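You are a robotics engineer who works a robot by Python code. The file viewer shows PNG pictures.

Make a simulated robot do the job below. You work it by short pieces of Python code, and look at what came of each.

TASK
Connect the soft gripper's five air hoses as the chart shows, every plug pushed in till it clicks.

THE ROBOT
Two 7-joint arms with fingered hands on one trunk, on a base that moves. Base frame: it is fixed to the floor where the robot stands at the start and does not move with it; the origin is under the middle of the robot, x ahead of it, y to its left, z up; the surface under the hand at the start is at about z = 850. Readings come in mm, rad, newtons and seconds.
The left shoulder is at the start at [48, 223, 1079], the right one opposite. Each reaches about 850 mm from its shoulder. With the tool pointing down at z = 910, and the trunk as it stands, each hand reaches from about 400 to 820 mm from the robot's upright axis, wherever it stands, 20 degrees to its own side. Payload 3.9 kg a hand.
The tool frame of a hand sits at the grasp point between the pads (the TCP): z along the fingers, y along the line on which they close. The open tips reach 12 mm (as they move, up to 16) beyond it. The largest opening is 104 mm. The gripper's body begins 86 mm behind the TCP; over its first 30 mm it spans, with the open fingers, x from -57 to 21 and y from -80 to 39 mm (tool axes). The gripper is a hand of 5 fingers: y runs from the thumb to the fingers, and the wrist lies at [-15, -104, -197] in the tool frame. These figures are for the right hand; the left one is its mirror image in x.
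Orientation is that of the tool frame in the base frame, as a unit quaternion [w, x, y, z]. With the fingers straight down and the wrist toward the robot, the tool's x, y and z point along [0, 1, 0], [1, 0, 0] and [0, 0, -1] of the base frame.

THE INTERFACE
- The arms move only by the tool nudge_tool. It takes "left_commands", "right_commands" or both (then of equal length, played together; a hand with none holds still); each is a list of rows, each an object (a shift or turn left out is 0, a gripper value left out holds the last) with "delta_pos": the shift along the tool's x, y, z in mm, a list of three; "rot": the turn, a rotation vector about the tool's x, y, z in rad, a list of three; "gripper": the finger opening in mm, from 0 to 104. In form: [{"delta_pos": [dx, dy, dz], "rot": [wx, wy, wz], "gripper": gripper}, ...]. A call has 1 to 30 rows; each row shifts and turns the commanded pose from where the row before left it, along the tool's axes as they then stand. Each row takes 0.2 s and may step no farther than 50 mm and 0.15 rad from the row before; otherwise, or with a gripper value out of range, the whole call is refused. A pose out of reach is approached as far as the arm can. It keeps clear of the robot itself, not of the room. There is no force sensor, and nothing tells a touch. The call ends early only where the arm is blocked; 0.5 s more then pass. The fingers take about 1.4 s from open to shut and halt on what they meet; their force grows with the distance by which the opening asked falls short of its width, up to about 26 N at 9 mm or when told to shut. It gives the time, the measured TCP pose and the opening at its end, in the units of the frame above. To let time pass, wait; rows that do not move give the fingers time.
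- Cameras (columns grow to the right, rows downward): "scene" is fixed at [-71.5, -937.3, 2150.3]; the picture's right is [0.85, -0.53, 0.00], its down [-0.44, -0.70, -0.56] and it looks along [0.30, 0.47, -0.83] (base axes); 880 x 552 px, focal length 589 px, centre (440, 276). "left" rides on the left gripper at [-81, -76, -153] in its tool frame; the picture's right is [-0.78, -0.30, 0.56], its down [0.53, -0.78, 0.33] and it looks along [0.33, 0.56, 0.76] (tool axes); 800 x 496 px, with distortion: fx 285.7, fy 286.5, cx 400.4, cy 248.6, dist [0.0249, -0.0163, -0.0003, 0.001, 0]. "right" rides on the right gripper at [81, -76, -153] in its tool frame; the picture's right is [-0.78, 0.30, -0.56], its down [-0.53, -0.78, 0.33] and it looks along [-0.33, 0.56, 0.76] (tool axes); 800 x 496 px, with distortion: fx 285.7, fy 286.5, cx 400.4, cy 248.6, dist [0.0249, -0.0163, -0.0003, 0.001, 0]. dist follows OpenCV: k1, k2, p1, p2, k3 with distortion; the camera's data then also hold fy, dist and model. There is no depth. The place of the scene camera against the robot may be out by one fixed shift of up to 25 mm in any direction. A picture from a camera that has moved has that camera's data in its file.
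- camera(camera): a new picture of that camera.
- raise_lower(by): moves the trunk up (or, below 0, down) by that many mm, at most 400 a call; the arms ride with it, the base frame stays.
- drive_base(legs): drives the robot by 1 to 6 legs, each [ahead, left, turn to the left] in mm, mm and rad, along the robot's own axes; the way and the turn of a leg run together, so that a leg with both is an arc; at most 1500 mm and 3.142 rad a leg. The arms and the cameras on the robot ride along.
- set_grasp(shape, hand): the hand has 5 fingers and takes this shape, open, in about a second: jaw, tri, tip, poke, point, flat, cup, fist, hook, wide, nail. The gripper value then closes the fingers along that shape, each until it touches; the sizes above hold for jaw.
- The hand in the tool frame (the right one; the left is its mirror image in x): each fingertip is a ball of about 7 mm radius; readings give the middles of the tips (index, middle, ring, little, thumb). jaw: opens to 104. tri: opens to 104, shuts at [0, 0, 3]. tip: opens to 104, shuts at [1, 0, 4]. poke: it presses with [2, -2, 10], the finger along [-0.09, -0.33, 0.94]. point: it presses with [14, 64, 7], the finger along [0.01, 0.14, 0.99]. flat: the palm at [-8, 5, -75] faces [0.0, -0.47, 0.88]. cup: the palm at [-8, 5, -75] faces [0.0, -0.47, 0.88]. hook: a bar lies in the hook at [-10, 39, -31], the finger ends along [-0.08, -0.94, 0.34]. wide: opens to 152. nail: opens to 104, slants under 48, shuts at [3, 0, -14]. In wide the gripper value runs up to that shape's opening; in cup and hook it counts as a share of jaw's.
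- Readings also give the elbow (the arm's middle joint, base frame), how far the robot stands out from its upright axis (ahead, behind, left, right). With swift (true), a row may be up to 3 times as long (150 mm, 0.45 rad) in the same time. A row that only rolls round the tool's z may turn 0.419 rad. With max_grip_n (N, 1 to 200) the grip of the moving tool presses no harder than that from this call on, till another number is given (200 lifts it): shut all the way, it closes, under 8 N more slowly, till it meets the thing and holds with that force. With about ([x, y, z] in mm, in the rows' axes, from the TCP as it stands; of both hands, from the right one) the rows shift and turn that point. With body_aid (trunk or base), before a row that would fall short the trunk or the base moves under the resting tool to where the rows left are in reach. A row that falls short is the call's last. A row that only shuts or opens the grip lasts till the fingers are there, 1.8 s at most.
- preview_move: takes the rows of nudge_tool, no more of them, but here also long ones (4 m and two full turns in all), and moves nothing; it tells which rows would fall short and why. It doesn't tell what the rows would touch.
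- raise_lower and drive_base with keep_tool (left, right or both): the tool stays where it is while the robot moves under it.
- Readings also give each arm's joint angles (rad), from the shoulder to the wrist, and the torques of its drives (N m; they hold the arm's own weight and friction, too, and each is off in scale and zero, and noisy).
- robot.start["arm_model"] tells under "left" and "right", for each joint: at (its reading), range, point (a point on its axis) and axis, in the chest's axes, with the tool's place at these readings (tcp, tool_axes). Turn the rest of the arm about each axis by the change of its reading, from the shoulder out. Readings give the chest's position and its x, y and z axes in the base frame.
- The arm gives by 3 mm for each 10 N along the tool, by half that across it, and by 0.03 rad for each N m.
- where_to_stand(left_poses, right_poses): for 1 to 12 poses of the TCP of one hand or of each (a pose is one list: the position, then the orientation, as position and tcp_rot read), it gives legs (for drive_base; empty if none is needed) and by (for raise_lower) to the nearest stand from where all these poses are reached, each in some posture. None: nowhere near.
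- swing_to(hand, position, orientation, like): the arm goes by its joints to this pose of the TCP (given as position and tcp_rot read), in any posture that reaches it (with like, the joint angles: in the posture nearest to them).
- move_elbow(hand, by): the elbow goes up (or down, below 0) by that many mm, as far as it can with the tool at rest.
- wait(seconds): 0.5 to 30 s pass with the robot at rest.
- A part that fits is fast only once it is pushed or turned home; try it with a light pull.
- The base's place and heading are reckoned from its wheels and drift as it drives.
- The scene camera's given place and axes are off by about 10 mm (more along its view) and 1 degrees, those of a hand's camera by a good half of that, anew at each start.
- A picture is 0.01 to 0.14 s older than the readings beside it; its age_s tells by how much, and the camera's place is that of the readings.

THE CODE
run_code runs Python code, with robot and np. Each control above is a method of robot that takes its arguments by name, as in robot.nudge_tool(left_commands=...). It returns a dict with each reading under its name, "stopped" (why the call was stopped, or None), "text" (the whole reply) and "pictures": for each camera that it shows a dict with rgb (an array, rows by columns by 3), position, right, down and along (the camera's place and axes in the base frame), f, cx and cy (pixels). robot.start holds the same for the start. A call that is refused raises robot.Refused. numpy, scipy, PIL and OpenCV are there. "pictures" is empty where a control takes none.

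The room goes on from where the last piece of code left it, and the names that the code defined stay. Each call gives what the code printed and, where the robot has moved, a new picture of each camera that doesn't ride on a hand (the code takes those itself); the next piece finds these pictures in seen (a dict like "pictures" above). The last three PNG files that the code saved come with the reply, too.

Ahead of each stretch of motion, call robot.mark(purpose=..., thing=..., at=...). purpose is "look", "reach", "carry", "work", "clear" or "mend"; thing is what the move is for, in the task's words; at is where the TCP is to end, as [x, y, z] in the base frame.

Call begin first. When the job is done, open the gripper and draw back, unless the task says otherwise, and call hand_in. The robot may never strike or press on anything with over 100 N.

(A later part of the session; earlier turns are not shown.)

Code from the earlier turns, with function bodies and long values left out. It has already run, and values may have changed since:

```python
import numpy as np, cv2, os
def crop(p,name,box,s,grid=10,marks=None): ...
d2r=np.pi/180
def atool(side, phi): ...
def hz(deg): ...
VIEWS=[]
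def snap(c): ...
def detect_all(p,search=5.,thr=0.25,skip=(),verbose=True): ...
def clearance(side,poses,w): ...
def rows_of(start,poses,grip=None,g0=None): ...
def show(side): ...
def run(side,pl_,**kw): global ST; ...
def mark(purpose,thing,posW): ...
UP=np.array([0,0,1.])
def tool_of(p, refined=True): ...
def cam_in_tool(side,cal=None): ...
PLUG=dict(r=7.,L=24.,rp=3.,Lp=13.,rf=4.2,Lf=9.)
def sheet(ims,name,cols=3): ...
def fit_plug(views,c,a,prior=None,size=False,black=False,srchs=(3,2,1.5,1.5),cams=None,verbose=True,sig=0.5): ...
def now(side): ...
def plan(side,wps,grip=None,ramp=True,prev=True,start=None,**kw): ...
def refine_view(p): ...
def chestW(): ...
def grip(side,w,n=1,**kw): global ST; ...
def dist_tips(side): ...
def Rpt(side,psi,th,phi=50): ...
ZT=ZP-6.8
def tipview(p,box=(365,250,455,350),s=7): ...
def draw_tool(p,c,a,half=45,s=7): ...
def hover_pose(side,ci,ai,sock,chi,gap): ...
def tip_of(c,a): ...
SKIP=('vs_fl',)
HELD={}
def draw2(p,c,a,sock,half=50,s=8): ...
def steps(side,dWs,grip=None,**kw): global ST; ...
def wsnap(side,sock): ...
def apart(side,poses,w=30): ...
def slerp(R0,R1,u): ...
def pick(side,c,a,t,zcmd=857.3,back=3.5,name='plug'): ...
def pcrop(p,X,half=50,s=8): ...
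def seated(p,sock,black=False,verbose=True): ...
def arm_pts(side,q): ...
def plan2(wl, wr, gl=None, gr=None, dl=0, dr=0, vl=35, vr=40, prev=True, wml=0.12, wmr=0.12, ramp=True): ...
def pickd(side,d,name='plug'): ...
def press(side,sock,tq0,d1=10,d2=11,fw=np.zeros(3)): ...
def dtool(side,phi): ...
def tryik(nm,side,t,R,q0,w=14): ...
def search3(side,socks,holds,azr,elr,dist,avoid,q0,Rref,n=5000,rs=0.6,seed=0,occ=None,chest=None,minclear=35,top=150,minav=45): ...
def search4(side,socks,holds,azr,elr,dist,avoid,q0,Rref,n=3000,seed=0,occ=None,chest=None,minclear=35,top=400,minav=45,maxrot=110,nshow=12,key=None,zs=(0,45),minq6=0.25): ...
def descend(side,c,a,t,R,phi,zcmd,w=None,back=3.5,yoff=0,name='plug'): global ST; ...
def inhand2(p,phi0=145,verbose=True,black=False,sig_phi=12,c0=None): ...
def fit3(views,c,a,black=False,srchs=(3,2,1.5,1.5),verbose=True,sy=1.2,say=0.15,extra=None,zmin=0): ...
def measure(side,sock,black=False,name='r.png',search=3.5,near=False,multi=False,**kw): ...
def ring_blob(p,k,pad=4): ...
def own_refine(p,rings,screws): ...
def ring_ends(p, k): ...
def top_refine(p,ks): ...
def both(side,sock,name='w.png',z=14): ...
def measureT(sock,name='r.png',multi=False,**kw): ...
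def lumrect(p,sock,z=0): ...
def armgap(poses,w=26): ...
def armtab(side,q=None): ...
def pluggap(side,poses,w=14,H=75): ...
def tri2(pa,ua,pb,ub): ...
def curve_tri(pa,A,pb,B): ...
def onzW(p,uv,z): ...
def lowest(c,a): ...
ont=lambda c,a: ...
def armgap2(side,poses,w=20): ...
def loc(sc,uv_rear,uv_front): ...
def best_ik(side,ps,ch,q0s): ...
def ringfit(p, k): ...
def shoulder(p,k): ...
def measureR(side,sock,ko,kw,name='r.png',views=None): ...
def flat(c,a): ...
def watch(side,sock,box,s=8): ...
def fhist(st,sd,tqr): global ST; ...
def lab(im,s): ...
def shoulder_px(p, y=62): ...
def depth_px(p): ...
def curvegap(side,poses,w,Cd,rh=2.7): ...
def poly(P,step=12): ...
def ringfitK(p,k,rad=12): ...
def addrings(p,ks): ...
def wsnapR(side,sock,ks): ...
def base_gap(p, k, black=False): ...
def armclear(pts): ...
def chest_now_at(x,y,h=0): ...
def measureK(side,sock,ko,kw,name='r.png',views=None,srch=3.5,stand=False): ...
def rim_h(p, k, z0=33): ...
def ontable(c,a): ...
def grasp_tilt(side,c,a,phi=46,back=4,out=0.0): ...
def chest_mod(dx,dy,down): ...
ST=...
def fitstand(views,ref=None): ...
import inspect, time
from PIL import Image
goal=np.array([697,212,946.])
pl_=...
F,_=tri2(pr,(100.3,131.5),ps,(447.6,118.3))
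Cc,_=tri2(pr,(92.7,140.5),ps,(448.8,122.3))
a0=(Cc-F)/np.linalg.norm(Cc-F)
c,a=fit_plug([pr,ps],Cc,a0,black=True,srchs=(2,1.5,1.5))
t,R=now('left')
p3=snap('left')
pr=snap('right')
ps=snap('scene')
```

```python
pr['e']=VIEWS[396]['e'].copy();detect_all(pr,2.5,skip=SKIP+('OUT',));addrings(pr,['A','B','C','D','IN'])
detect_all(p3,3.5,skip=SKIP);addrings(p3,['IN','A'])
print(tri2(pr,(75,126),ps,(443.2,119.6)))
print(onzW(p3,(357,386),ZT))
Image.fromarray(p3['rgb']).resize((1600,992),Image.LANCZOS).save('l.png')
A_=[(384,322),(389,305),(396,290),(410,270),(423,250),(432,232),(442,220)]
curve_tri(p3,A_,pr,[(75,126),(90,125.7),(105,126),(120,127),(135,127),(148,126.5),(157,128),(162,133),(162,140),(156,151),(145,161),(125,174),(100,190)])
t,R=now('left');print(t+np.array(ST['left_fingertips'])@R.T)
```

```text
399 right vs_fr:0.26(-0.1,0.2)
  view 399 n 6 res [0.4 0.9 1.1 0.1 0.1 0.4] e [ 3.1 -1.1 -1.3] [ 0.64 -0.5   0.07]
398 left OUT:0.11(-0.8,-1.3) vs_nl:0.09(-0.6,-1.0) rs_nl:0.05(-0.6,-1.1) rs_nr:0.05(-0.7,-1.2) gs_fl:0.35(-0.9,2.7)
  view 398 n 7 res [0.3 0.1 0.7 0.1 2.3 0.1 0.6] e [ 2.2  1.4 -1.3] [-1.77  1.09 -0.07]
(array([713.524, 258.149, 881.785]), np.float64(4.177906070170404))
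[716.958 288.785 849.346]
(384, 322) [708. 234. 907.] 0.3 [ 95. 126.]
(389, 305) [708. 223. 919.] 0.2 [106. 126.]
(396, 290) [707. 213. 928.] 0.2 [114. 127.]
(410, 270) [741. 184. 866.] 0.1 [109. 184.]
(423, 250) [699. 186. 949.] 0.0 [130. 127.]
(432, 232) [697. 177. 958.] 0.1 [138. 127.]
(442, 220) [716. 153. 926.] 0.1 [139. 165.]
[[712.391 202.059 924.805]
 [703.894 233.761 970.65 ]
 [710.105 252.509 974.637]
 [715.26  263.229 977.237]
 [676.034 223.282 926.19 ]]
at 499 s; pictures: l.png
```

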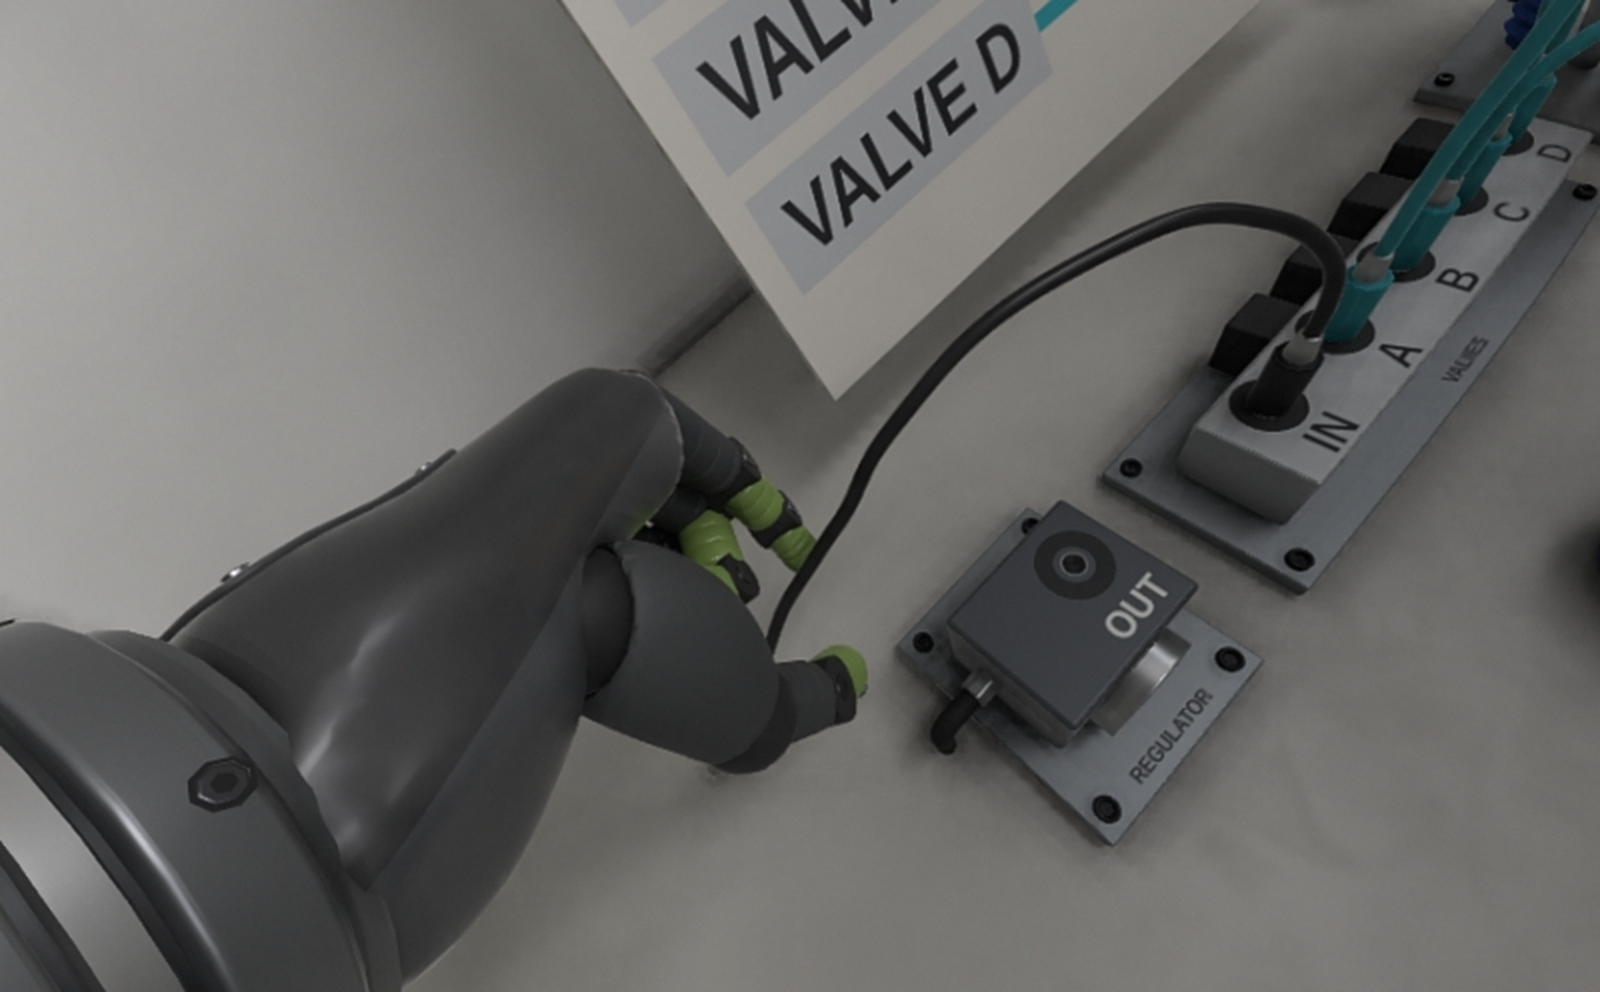

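```python
tipP=np.array([717.5,289,851.]);a=hz(76)*np.cos(41*d2r)-UP*np.sin(41*d2r);c=tipP-a*25.1
pg,Rg,d=grasp_tilt('left',c,a,phi=50,back=5,out=2.2);print(c,pg,d)
pre=pg-d*13-a*8
print(pre,best_ik('left',(pg,Rg),chestW(),[np.array(ST['left_joint angles'])])[:3])
mark('mend','black hose plug',pre)
pl_=plan('left',[((704,238,914),slerp(R,Rg,0.5)),(pre,Rg)],vmax=16,wmax=0.09)
```

```text
[712.917 270.619 867.467] [712.493 267.679 876.358] [-0.159 -0.637 -0.755]
[713.096 270.096 891.418] (array([ 1.105,  0.97 , -1.491,  1.38 ,  0.962, -0.637,  0.383]), np.float64(3.213194437904498e-13), np.float64(1.0750739214068818))
left 8 rows; clearance {'table': (31.1, 7, 1), 'reg': (30.8, 0, 1)}
every row is in reach
at 499 s; pictures: scene
```

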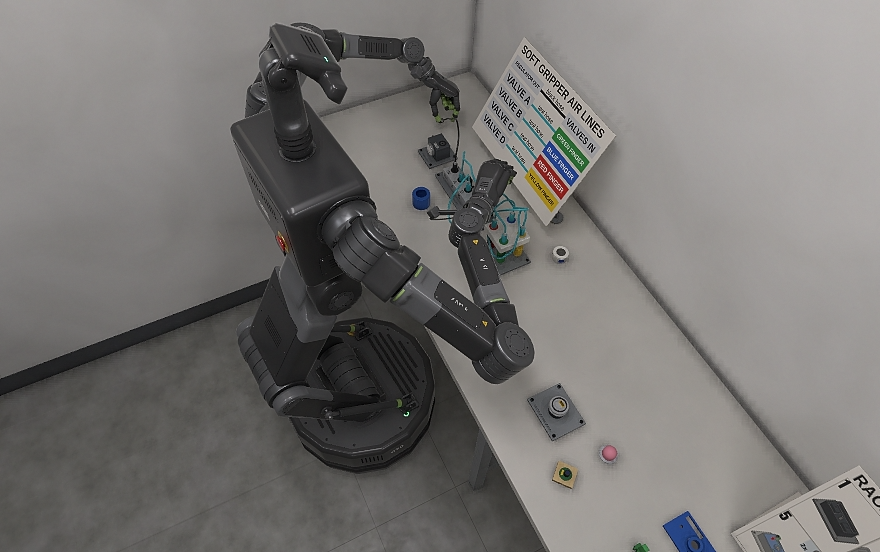

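```python
run('left',pl_)
p3=snap('left');pr=snap('right');ps=snap('scene')
sheet([crop(p3,None,(340,250,480,390),5.5),crop(pr,None,(20,70,160,210),5.5)],'l.png')
crop(ps,'s.png',(400,70,500,190),8)
Image.fromarray(p3['rgb']).resize((1600,992),Image.LANCZOS).save('r.png')
```

```text
left t 501.6 posW [712.  272.3 893.4] w 26.8 tips [0.0, 20.5, 4.1] [-0.2, -21.6, 2.8] q [ 1.42  0.98 -1.92  1.41  1.07 -0.53  0.5 ] elbow [364.8, 373.1, 1232.2] stopped None
  err [-1.1  2.2  2. ] [-4.  7.  2.]
at 502 s; pictures: scene, l.png, s.png, r.png
```

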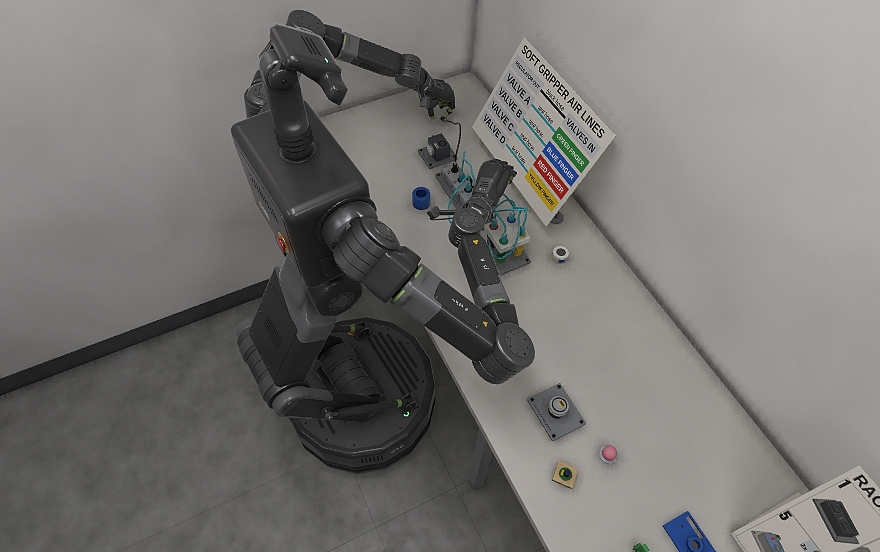

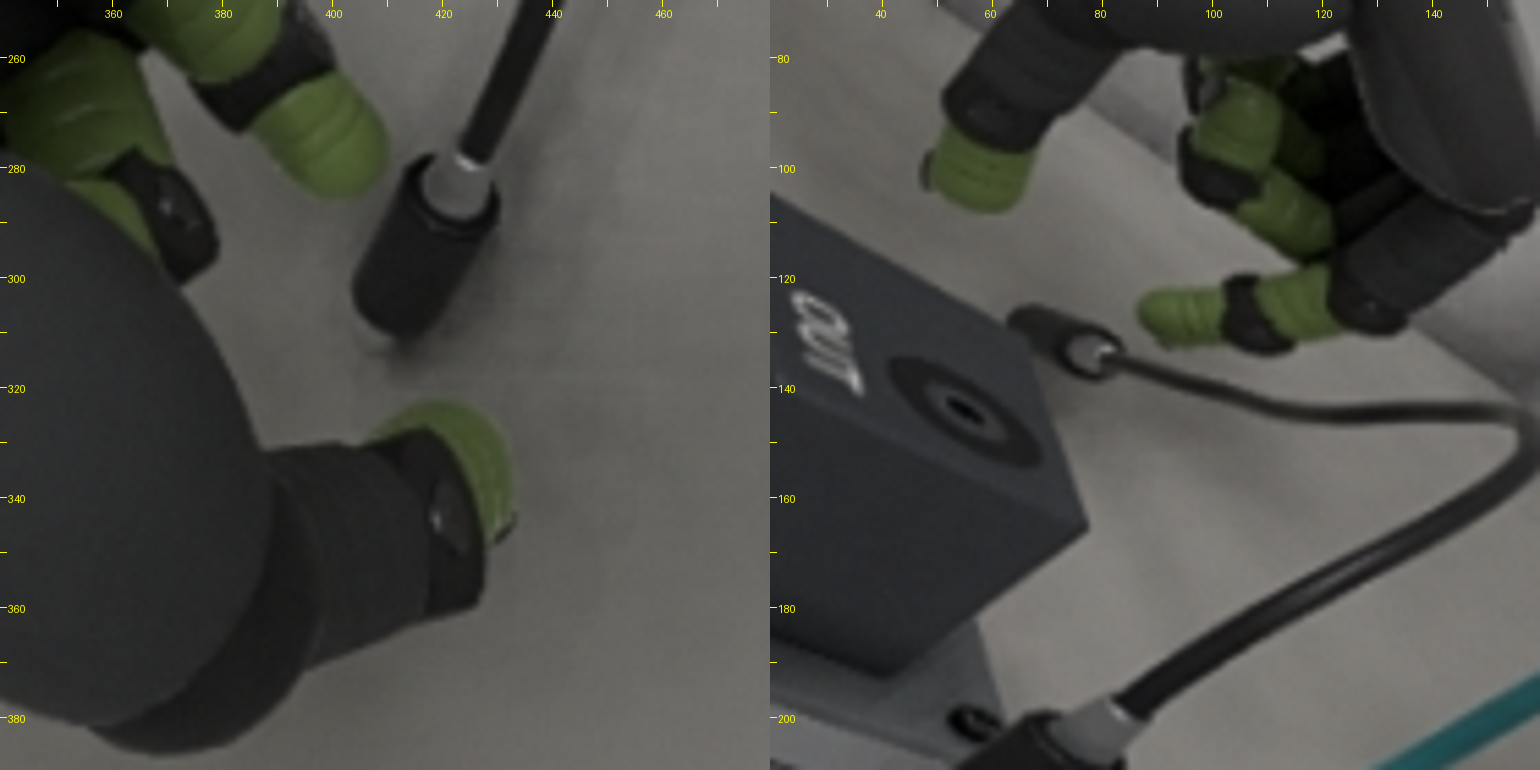

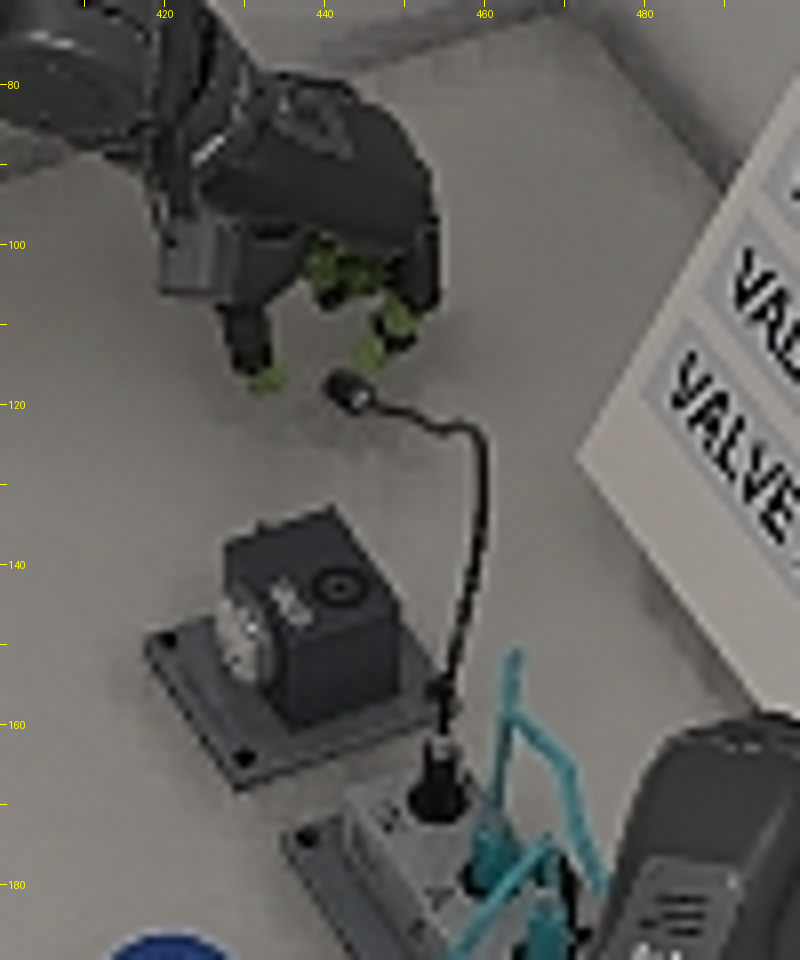

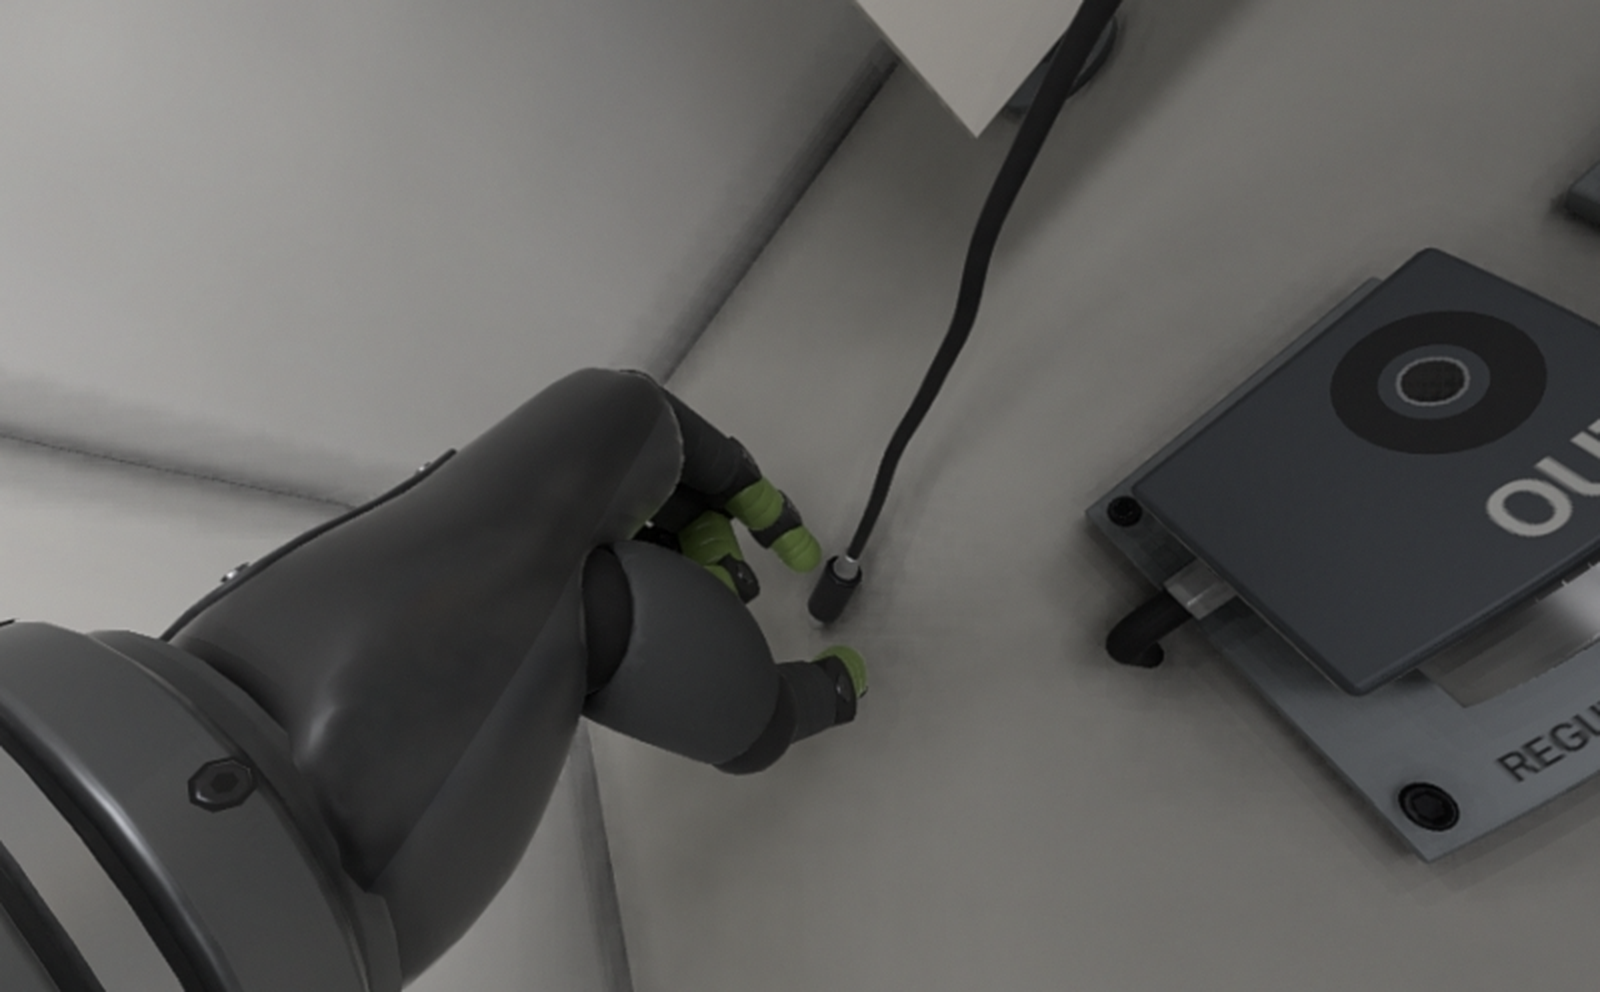

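```python
pr['e']=VIEWS[399]['e'].copy();detect_all(pr,2.5,skip=SKIP+('OUT',));addrings(pr,['A','B','C','D','IN'])
detect_all(p3,3.5,skip=SKIP);refine_view(p3)
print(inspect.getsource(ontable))
F,e_=tri2(p3,(425,277.5),pr,(81,133.3));print(F,e_)
print(tri2(p3,(425,277.5),ps,(445.2,119.3)))
tp=onzW(p3,(409.5,311.5),ZT+2.4);print(tp,np.linalg.norm(tp-F))
a0=(tp-F)/np.linalg.norm(tp-F);c0=tp-a0*25.1
def prior_(c,a):
    tip=tip_of(c,a);return [(tip[2]-PLUG['rp']*np.sqrt(1-a[2]**2)-ZT)/0.4]
pr['mask']=lambda pt:(pt[:,1]<131)|(pt[:,0]>72)
for vs in([p3],[p3,pr],[p3,pr,ps]):
    c,a=fit_plug(vs,c0,a0,prior=prior_,black=True,srchs=(2.5,2,1.5,1.5));print('  pitch',np.degrees(np.arcsin(-a[2])).round(1),tip_of(c,a))
c,a=fit_plug([p3,pr],c0,a0,prior=prior_,black=True,srchs=(2.5,2,1.5,1.5))
sheet([draw2(p3,c,a,c,25,11),draw2(pr,c,a,c,25,11),draw2(ps,c,a,c,25,11)],'l.png')
```

```text
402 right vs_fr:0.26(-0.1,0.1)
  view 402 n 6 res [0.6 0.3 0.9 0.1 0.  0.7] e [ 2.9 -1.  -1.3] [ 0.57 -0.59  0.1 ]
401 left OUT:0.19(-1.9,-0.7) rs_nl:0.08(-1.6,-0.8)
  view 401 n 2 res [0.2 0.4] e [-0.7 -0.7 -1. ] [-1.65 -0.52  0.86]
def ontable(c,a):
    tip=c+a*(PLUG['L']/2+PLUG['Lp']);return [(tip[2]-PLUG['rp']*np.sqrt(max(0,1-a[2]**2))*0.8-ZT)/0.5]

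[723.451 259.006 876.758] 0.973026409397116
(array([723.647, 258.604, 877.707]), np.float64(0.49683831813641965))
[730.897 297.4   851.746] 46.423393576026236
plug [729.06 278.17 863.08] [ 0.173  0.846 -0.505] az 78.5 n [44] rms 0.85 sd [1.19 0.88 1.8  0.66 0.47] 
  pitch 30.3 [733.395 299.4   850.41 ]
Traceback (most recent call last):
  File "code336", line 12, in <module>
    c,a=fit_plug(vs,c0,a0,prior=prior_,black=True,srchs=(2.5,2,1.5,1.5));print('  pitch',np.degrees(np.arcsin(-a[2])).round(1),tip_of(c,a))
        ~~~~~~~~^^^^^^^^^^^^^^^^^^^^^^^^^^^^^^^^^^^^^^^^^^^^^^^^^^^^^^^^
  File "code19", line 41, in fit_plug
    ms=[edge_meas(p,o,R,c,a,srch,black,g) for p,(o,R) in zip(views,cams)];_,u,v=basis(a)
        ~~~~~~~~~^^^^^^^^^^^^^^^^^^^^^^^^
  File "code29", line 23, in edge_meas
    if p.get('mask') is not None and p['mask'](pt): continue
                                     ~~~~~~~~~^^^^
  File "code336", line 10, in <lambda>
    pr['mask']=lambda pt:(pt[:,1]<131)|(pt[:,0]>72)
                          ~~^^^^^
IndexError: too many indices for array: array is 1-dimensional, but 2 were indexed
at 502 s; pictures: none, as the robot has not moved
```

```python
pr['mask']=lambda pt:(pt[1]>127)and(pt[0]<72)
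def prior2(c,a): return list(prior_(c,a))+list((c-a*20.8-F)/1.0)
for vs in([p3],[p3,pr],[p3,pr,ps]):
  for pp in (prior_,prior2):
    c,a=fit_plug(vs,c0,a0,prior=pp,black=True,srchs=(2.5,2,1.5,1.5));print('  pitch',np.degrees(np.arcsin(-a[2])).round(1),tip_of(c,a))
c,a=fit_plug([p3,pr,ps],c0,a0,prior=prior2,black=True,srchs=(2.5,2,1.5,1.5))
sheet([draw2(p3,c,a,c,25,11),draw2(pr,c,a,c,25,11),draw2(ps,c,a,c,25,11)],'l.png')
t,R=tool_of(p3);print(t,now('left')[0],(c-t)@R,a@R)
```

```text
plug [729.06 278.17 863.08] [ 0.173  0.846 -0.505] az 78.5 n [44] rms 0.85 sd [1.19 0.88 1.8  0.66 0.47] 
  pitch 30.3 [733.395 299.4   850.41 ]
plug [727.93 277.37 864.8 ] [ 0.197  0.825 -0.53 ] az 76.6 n [44] rms 0.86 sd [0.37 0.31 0.54 0.42 0.31] 
  pitch 32.0 [732.861 298.076 851.508]
plug [728.59 277.82 863.79] [ 0.171  0.847 -0.503] az 78.6 n [44, 27] rms 0.66 sd [0.18 0.32 0.28 0.27 0.21] 
  pitch 30.2 [732.886 299.075 851.157]
plug [728.48 277.64 863.97] [ 0.173  0.846 -0.504] az 78.4 n [44, 28] rms 0.76 sd [0.17 0.31 0.27 0.26 0.21] 
  pitch 30.3 [732.829 298.878 851.32 ]
plug [728.6  277.81 863.8 ] [ 0.172  0.847 -0.503] az 78.5 n [44, 28, 15] rms 0.62 sd [0.18 0.32 0.28 0.26 0.21] 
  pitch 30.2 [732.927 299.072 851.179]
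plug [728.49 277.64 863.98] [ 0.174  0.846 -0.504] az 78.4 n [44, 28, 15] rms 0.72 sd [0.17 0.3  0.27 0.26 0.2 ] 
  pitch 30.2 [732.869 298.874 851.342]
plug [728.49 277.64 863.98] [ 0.174  0.846 -0.504] az 78.4 n [44, 28, 15] rms 0.72 sd [0.17 0.3  0.27 0.26 0.2 ] 
[713.224 272.753 892.318] [711.648 271.757 891.653] [ 3.961 13.905 29.167] [ 0.776 -0.027  0.63 ]
at 502 s; pictures: l.png
```

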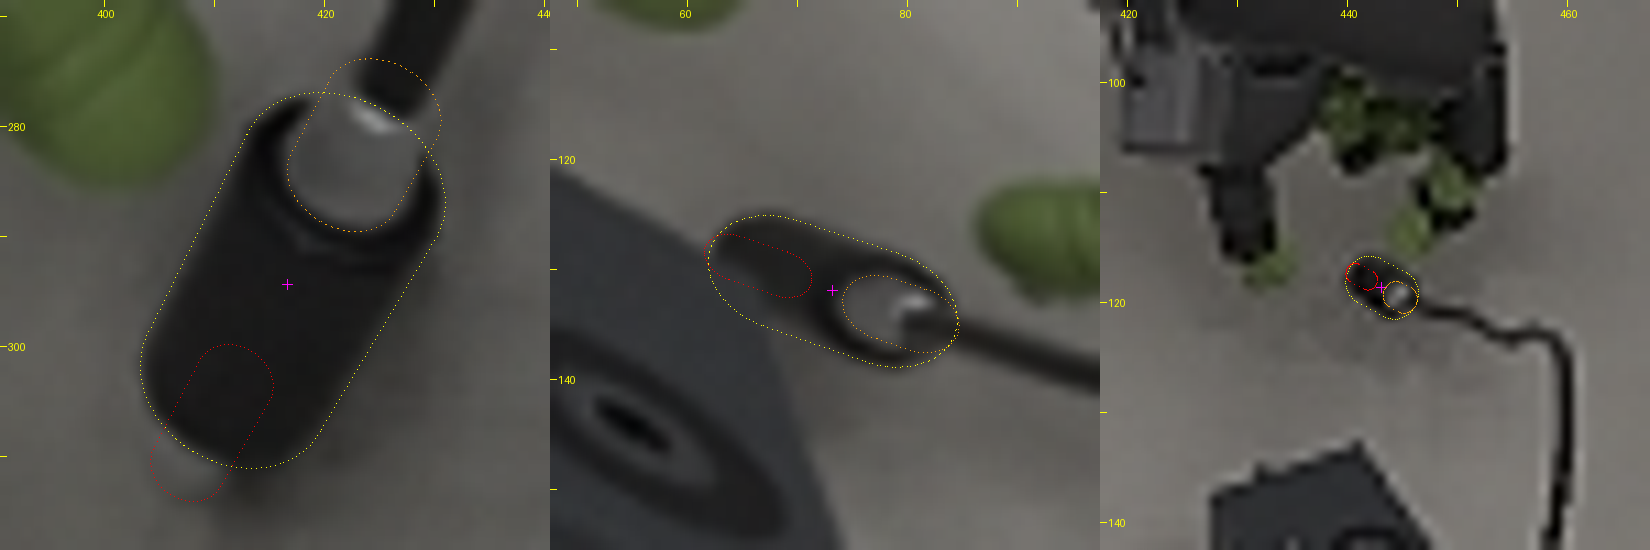

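```python
CB,AB=c.copy(),a.copy()
t,R=tool_of(p3)
pg,Rg,d=grasp_tilt('left',c,a,phi=49,back=5.5,out=2.3);pg=pg-Rg[:,1]*0.8
dy=Rg[:,1]*((pg-t)@Rg[:,1]);rest=pg-t-dy
poses=[(t+dy*u+rest*v,slerp(R,Rg,w)) for u,v,w in[(0.5,0.05,0.35),(0.9,0.25,0.7),(1,0.55,1),(1,0.85,1),(1,1,1)]]
print(pg,clearance('left',poses,27))
mark('mend','black hose plug',pg)
ST=robot.nudge_tool(left_commands=rows_of((t,R),poses,24));show('left')
p4=snap('left');pr=snap('right')
def relfit(p,pr_,c,a):
    pr_['e']=VIEWS[402]['e'].copy();detect_all(pr_,2.5,skip=SKIP+('OUT',),verbose=False);addrings(pr_,['A','B','C','D','IN']);pr_['mask']=lambda pt:(pt[1]>127)and(pt[0]<72)
    detect_all(p,3.5,skip=SKIP,verbose=False);refine_view(p)
    c,a=fit_plug([p],c,a,prior=lambda c_,a_:list(prior_(c_,a_))+list((c_-c)/1.5),black=True,srchs=(2.5,2,1.5,1.5))
    t,R=tool_of(p);ct,at=(c-t)@R,a@R;dd=np.cross([0,1.,0],at);dd*=np.sign(dd[2]);m=np.array([-0.4,0.5,3.75]);x=ct+at*((m-ct)@at)
    print('in tool',ct.round(1),at.round(3),'phi',np.degrees(np.arctan2(at[2],at[0])).round(1),'along',((ct-m)@at).round(1),'out',((ct-m)@dd).round(1),'y',x[1].round(1));return c,a
c,a=relfit(p4,pr,CB,AB)
sheet([draw2(p4,c,a,c,40,8),draw2(pr,c,a,c,40,8)],'l.png')
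```

```text
[727.016 272.959 872.528] {'table': (12.3, 4, 1)}
left t 502.9 posW [726.5 273.2 872.1] w 24.0 tips [-1.0, 18.0, 4.9] [-0.7, -19.6, 2.9] q [ 1.34  0.89 -1.88  1.39  0.7  -0.65  0.77] elbow [382.7, 353.4, 1211.7] stopped None
  view 405 n 6 res [0.5 0.5 0.9 0.3 0.2 0.7] e [ 3.1 -1.2 -1.3] [ 0.59 -0.58  0.07]
plug [729.71 276.79 862.06] [ 0.003  0.914 -0.406] az 89.8 n [25] rms 0.7 sd [0.87 0.51 0.84 1.27 0.47] 
in tool [ 1.8  1.3 10.5] [ 0.717 -0.186  0.672] phi 43.2 along 6.0 out 3.4 y 2.4
at 503 s; pictures: scene, l.png
```

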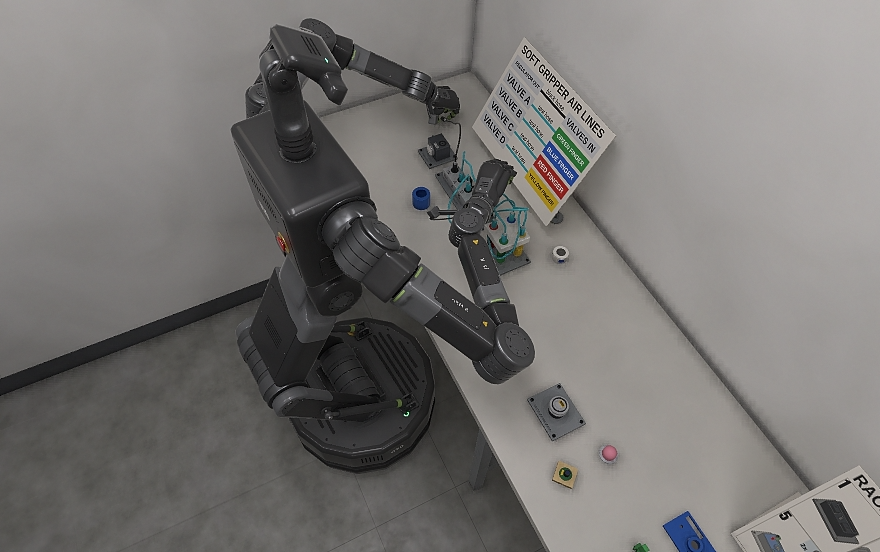

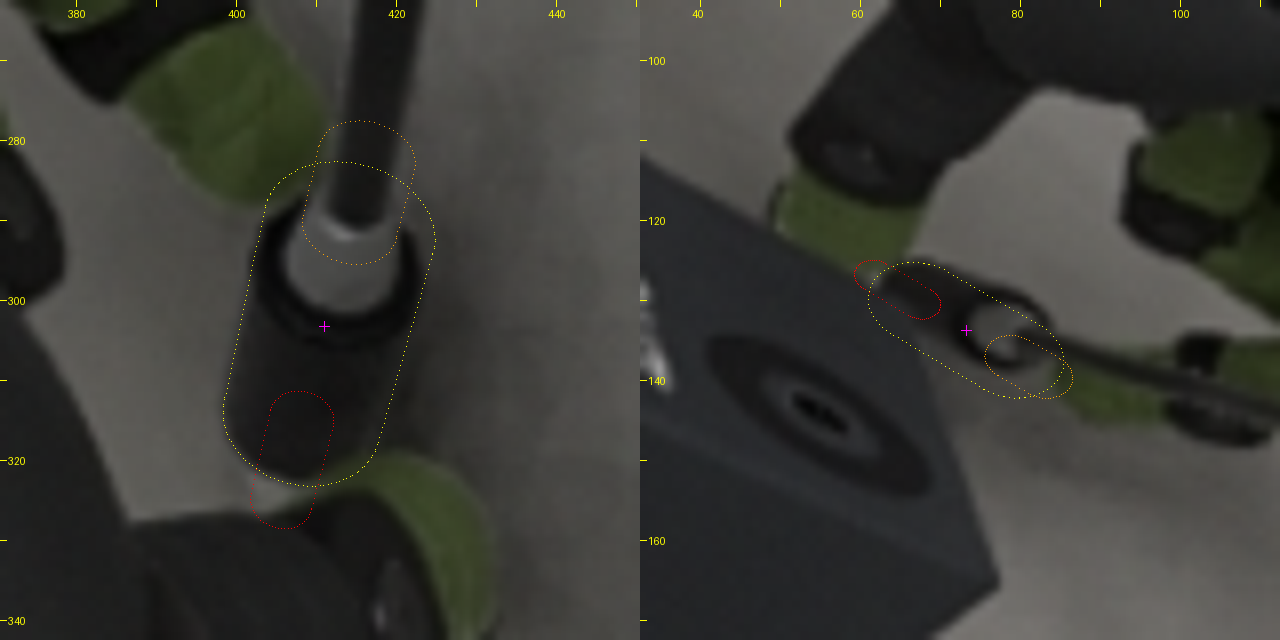

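```python
def rel(p,c,a):
    t,R=tool_of(p);ct,at=(c-t)@R,a@R;dd=np.cross([0,1.,0],at);dd*=np.sign(dd[2]);m=np.array([-0.4,0.5,3.75]);x=ct+at*((m-ct)@at)
    print('in tool',ct.round(1),at.round(3),'phi',np.degrees(np.arctan2(at[2],at[0])).round(1),'along',((ct-m)@at).round(1),'out',((ct-m)@dd).round(1),'y',x[1].round(1))
p4['e']=p3['e'].copy();rel(p4,CB,AB)
c2,a2=fit_plug([pr],CB,AB,prior=lambda c_,a_:list((c_-CB)/1.5)+list((a_-AB)/0.03),black=True,srchs=(1.5,1.5))
c,a=fit_plug([p4],CB,AB,prior=lambda c_,a_:list((c_-CB)/1.5)+list((a_-AB)/0.01),black=True,srchs=(2,1.5,1.5));rel(p4,c,a)
sheet([draw2(p4,CB,AB,c,30,10),draw2(p4,c,a,c,30,10)],'l.png')
```

```text
in tool [ 1.5 -1.4  9.4] [ 0.655 -0.003  0.756] phi 49.1 along 5.5 out 2.2 y -1.4
plug [728.47 277.76 863.87] [ 0.17   0.849 -0.5  ] az 78.7 n [25] rms 0.41 sd [0.89 1.16 0.6  0.51 0.41] 
plug [730.49 279.39 862.84] [ 0.172  0.846 -0.505] az 78.5 n [27] rms 0.82 sd [0.97 1.05 1.16 0.2  0.15] 
in tool [ 3.2  0.2 11.1] [ 0.653 -0.006  0.757] phi 49.2 along 7.9 out 2.1 y 0.3
at 503 s; pictures: l.png
```

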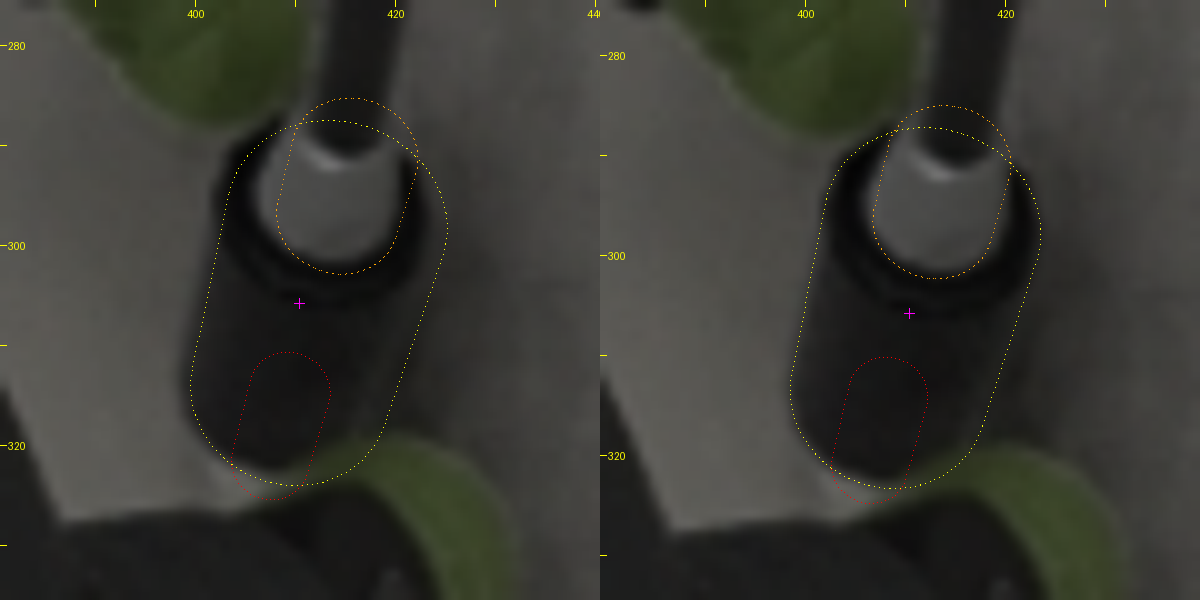

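```python
def toolfit(p,c0,a0,sa=0.02,salong=1.0,m=None):
    cam=[cam_in_tool('left')];c0=np.array(c0,float)
    c,a=fit_plug([p],c0,a0,prior=lambda c_,a_:[((c_-c0)@a0)/salong]+list((a_-a0)/sa),cams=cam,black=True,srchs=(2.5,2,1.5,1.2),verbose=False)
    T=np.array(p['state']['left_fingertips']);m=T[[0,4]].mean(0) if m is None else m
    dd=np.cross([0,1.,0],a);dd*=np.sign(dd[2]);x=c+a*((m-c)@a)
    print(p['id'],'c',c.round(1),'phi',np.degrees(np.arctan2(a[2],a[0])).round(1),'along',((c-m)@a).round(1),'out',((c-m)@dd).round(1),'y',x[1].round(1),'m',m.round(1),len(p['edges']));return c,a
res=[]
c_,a_=toolfit(p4,[2.5,-0.5,10.3],atool('left',49),m=np.array([-0.4,0.5,3.75]));res.append(draw_tool(p4,c_,a_) if 'p' in inspect.signature(draw_tool).parameters else None)
for i,c0_,ph in[(359,[4.3,.4,11.6],44),(361,[3,1.2,10.7],44),(384,[1.8,-2.9,6.6],50),(390,[.6,-2.4,5.2],51)]:
    toolfit(VIEWS[i],c0_,atool('left',ph),sa=0.1,salong=2)
res[0].save('l.png')
```

```text
404 c [ 3.8  1.1 12.5] phi 48.9 along 9.4 out 2.6 y 1.2 m [-0.4  0.5  3.8] 30
359 c [ 5.   0.9 12.8] phi 42.4 along 10.2 out 3.0 y 1.4 m [-0.4  0.2  3.7] 24
361 c [ 4.   2.1 12.6] phi 42.3 along 9.2 out 3.3 y 2.4 m [-0.6  1.   3.9] 22
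384 c [ 3.   0.1 10.3] phi 50.4 along 7.2 out 1.8 y 0.1 m [-0.2 -3.2  3.6] 28
390 c [ 0.9 -2.   5.7] phi 51.1 along 2.5 out 0.4 y -2.0 m [-0.4 -2.6  3.5] 28
at 503 s; pictures: l.png
```

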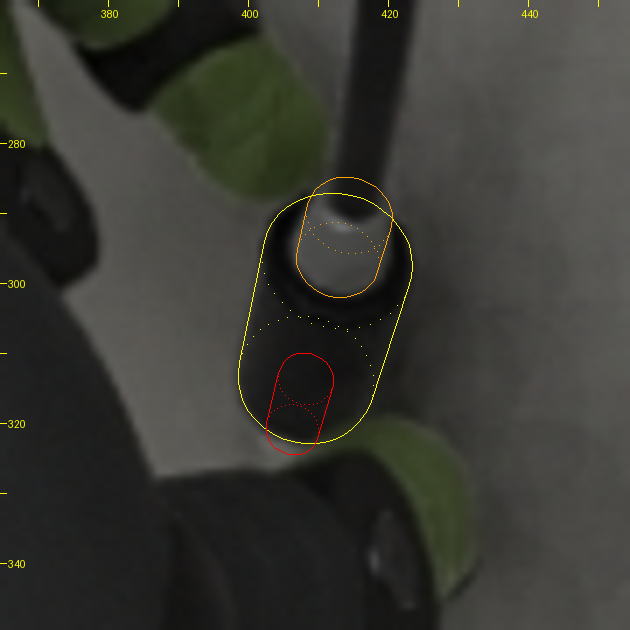

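```python
grip('left',0,n=6,max_grip_n=6);print('D',dist_tips('left'))
p5=snap('left');pr=snap('right')
def toolfit2(p,ph=49,al=7,out=2,verbose=True):
    T=np.array(p['state']['left_fingertips']);m=T[[0,4]].mean(0);a0=atool('left',ph);d0=dtool('left',ph);cam=[cam_in_tool('left')]
    def pr_(c,a):
        x=c+a*((m-c)@a);return [(x[1]-m[1])/0.15,a[1]/0.05,(a@d0)/0.2]
    c,a=fit_plug([p],m+a0*al+d0*out,a0,prior=pr_,cams=cam,black=True,srchs=(2.5,2,1.5,1.2),verbose=False)
    dd=np.cross([0,1.,0],a);dd*=np.sign(dd[2])
    print(p['id'],'c',c.round(1),'phi',np.degrees(np.arctan2(a[2],a[0])).round(1),'along',((c-m)@a).round(1),'out',((c-m)@dd).round(1),'m',m.round(1),'D',np.linalg.norm(T[0]-T[4]).round(1),len(p['edges']));return c,a
for i,ph in[(359,44),(361,44),(364,38),(384,50),(390,50)]: toolfit2(VIEWS[i],ph)
c_,a_=toolfit2(p5)
sheet([tipview(p4,(380,270,440,335),9),tipview(p5,(380,270,440,335),9),tipview(VIEWS[359],(380,270,440,335),9),draw_tool(p5,c_,a_,35,8),crop(pr,None,(45,100,105,165),9)],'l.png')
```

```text
left t 505.1 posW [726.4 273.1 872.3] w 9.1 tips [-1.0, 12.2, 4.0] [0.1, -11.6, 2.7] q [ 1.34  0.89 -1.88  1.39  0.7  -0.65  0.77] elbow [382.7, 353.4, 1211.7] stopped None
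D 23.9
359 c [ 4.1  0.1 11.1] phi 43.8 along 8.4 out 2.1 m [-0.4  0.2  3.7] D 23.5 25
361 c [ 2.9  0.9 10.2] phi 43.6 along 6.9 out 2.1 m [-0.6  1.   3.9] D 23.4 21
364 c [ 4.7  0.6 10.3] phi 35.6 along 7.9 out 2.3 m [-0.3  0.8  3.8] D 23.8 20
384 c [ 1.5 -3.4  5.9] phi 48.6 along 2.8 out 0.2 m [-0.2 -3.2  3.6] D 23.6 26
390 c [ 1.9 -3.3  6.2] phi 46.5 along 3.6 out 0.2 m [-0.4 -2.6  3.5] D 22.4 25
406 c [ 4.7  0.3 13.4] phi 50.5 along 11.0 out 2.4 m [-0.4  0.3  3.4] D 23.9 27
at 505 s; pictures: scene, l.png
```

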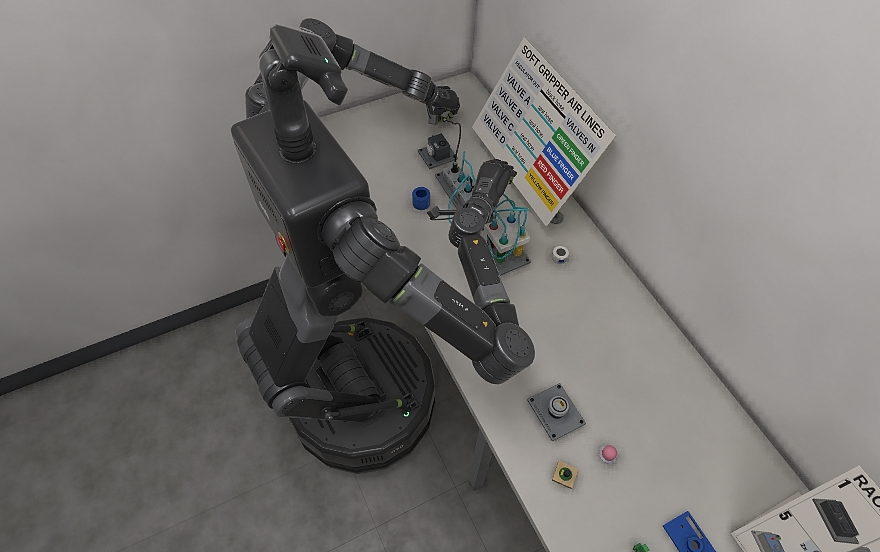

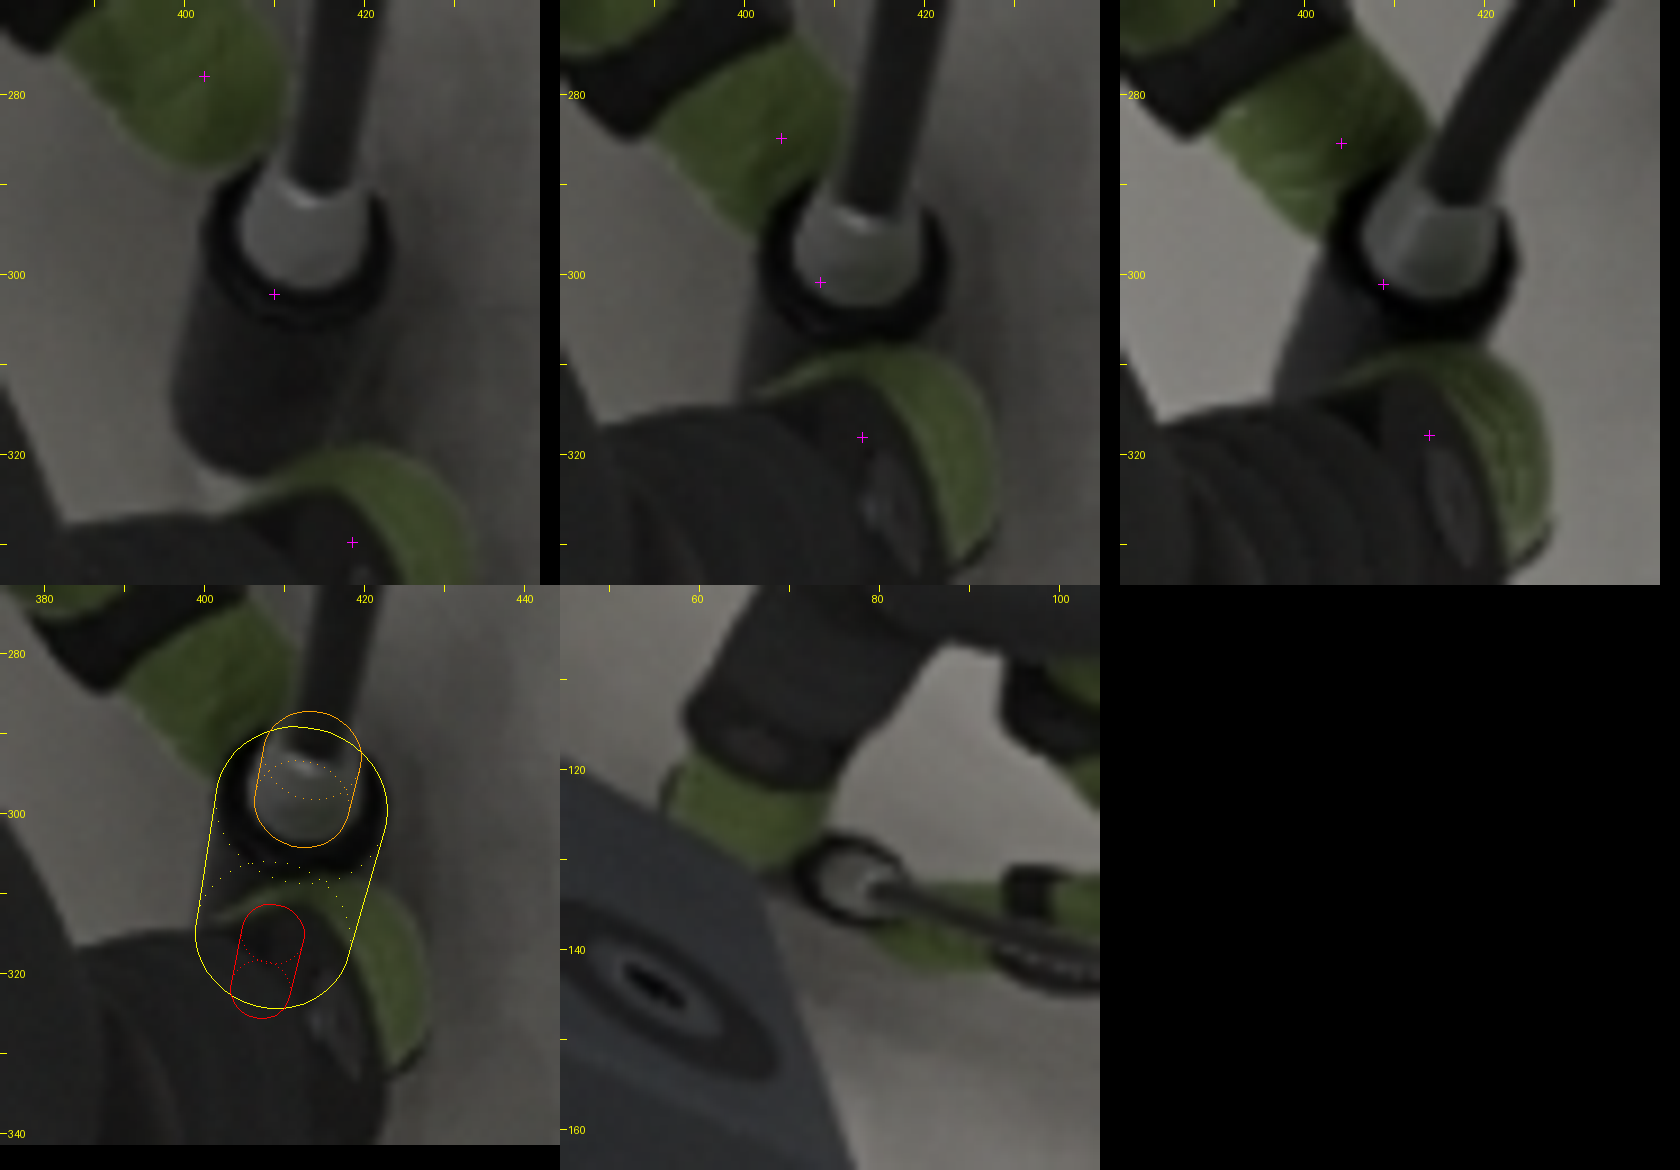

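```python
ci=np.array([2.6,-0.3,10.4]);ai=atool('left',49);HELD['c'],HELD['a']=ci,ai
HOV=hover_pose('left',ci,ai,'OUT',-108,14)
mark('carry','black hose plug to REGULATOR OUT',HOV[0])
pl_=plan('left',[((720,264,895),Rpt('left',78,35,49)),((692,222,940),Rpt('left',75,58,49))],vmax=22,wmax=0.09)
run('left',pl_,max_grip_n=7)
p6=snap('left');pr=snap('right');c_,a_=toolfit2(p6)
sheet([tipview(p5,(380,270,440,335),9),tipview(p6,(380,270,440,335),9),crop(pr,None,(60,70,160,170),5.8)],'l.png')
```

```text
left 8 rows; clearance {'table': (19.4, 0, 1), 'reg': (38.5, 7, 1)}
every row is in reach
left t 507.1 posW [691.1 222.3 940.7] w 8.6 tips [-1.0, 12.2, 4.0] [0.1, -11.6, 2.7] q [ 1.46  1.06 -1.84  1.49  1.57 -0.54  0.21] elbow [346.4, 384.5, 1240.8] stopped None
  err [-0.9  0.3  0.7] [ 7. -4.  0.]
408 c [ 4.3 -0.2 12.3] phi 49.0 along 9.9 out 2.3 m [-0.4  0.3  3.4] D 23.9 24
at 507 s; pictures: scene, l.png
```

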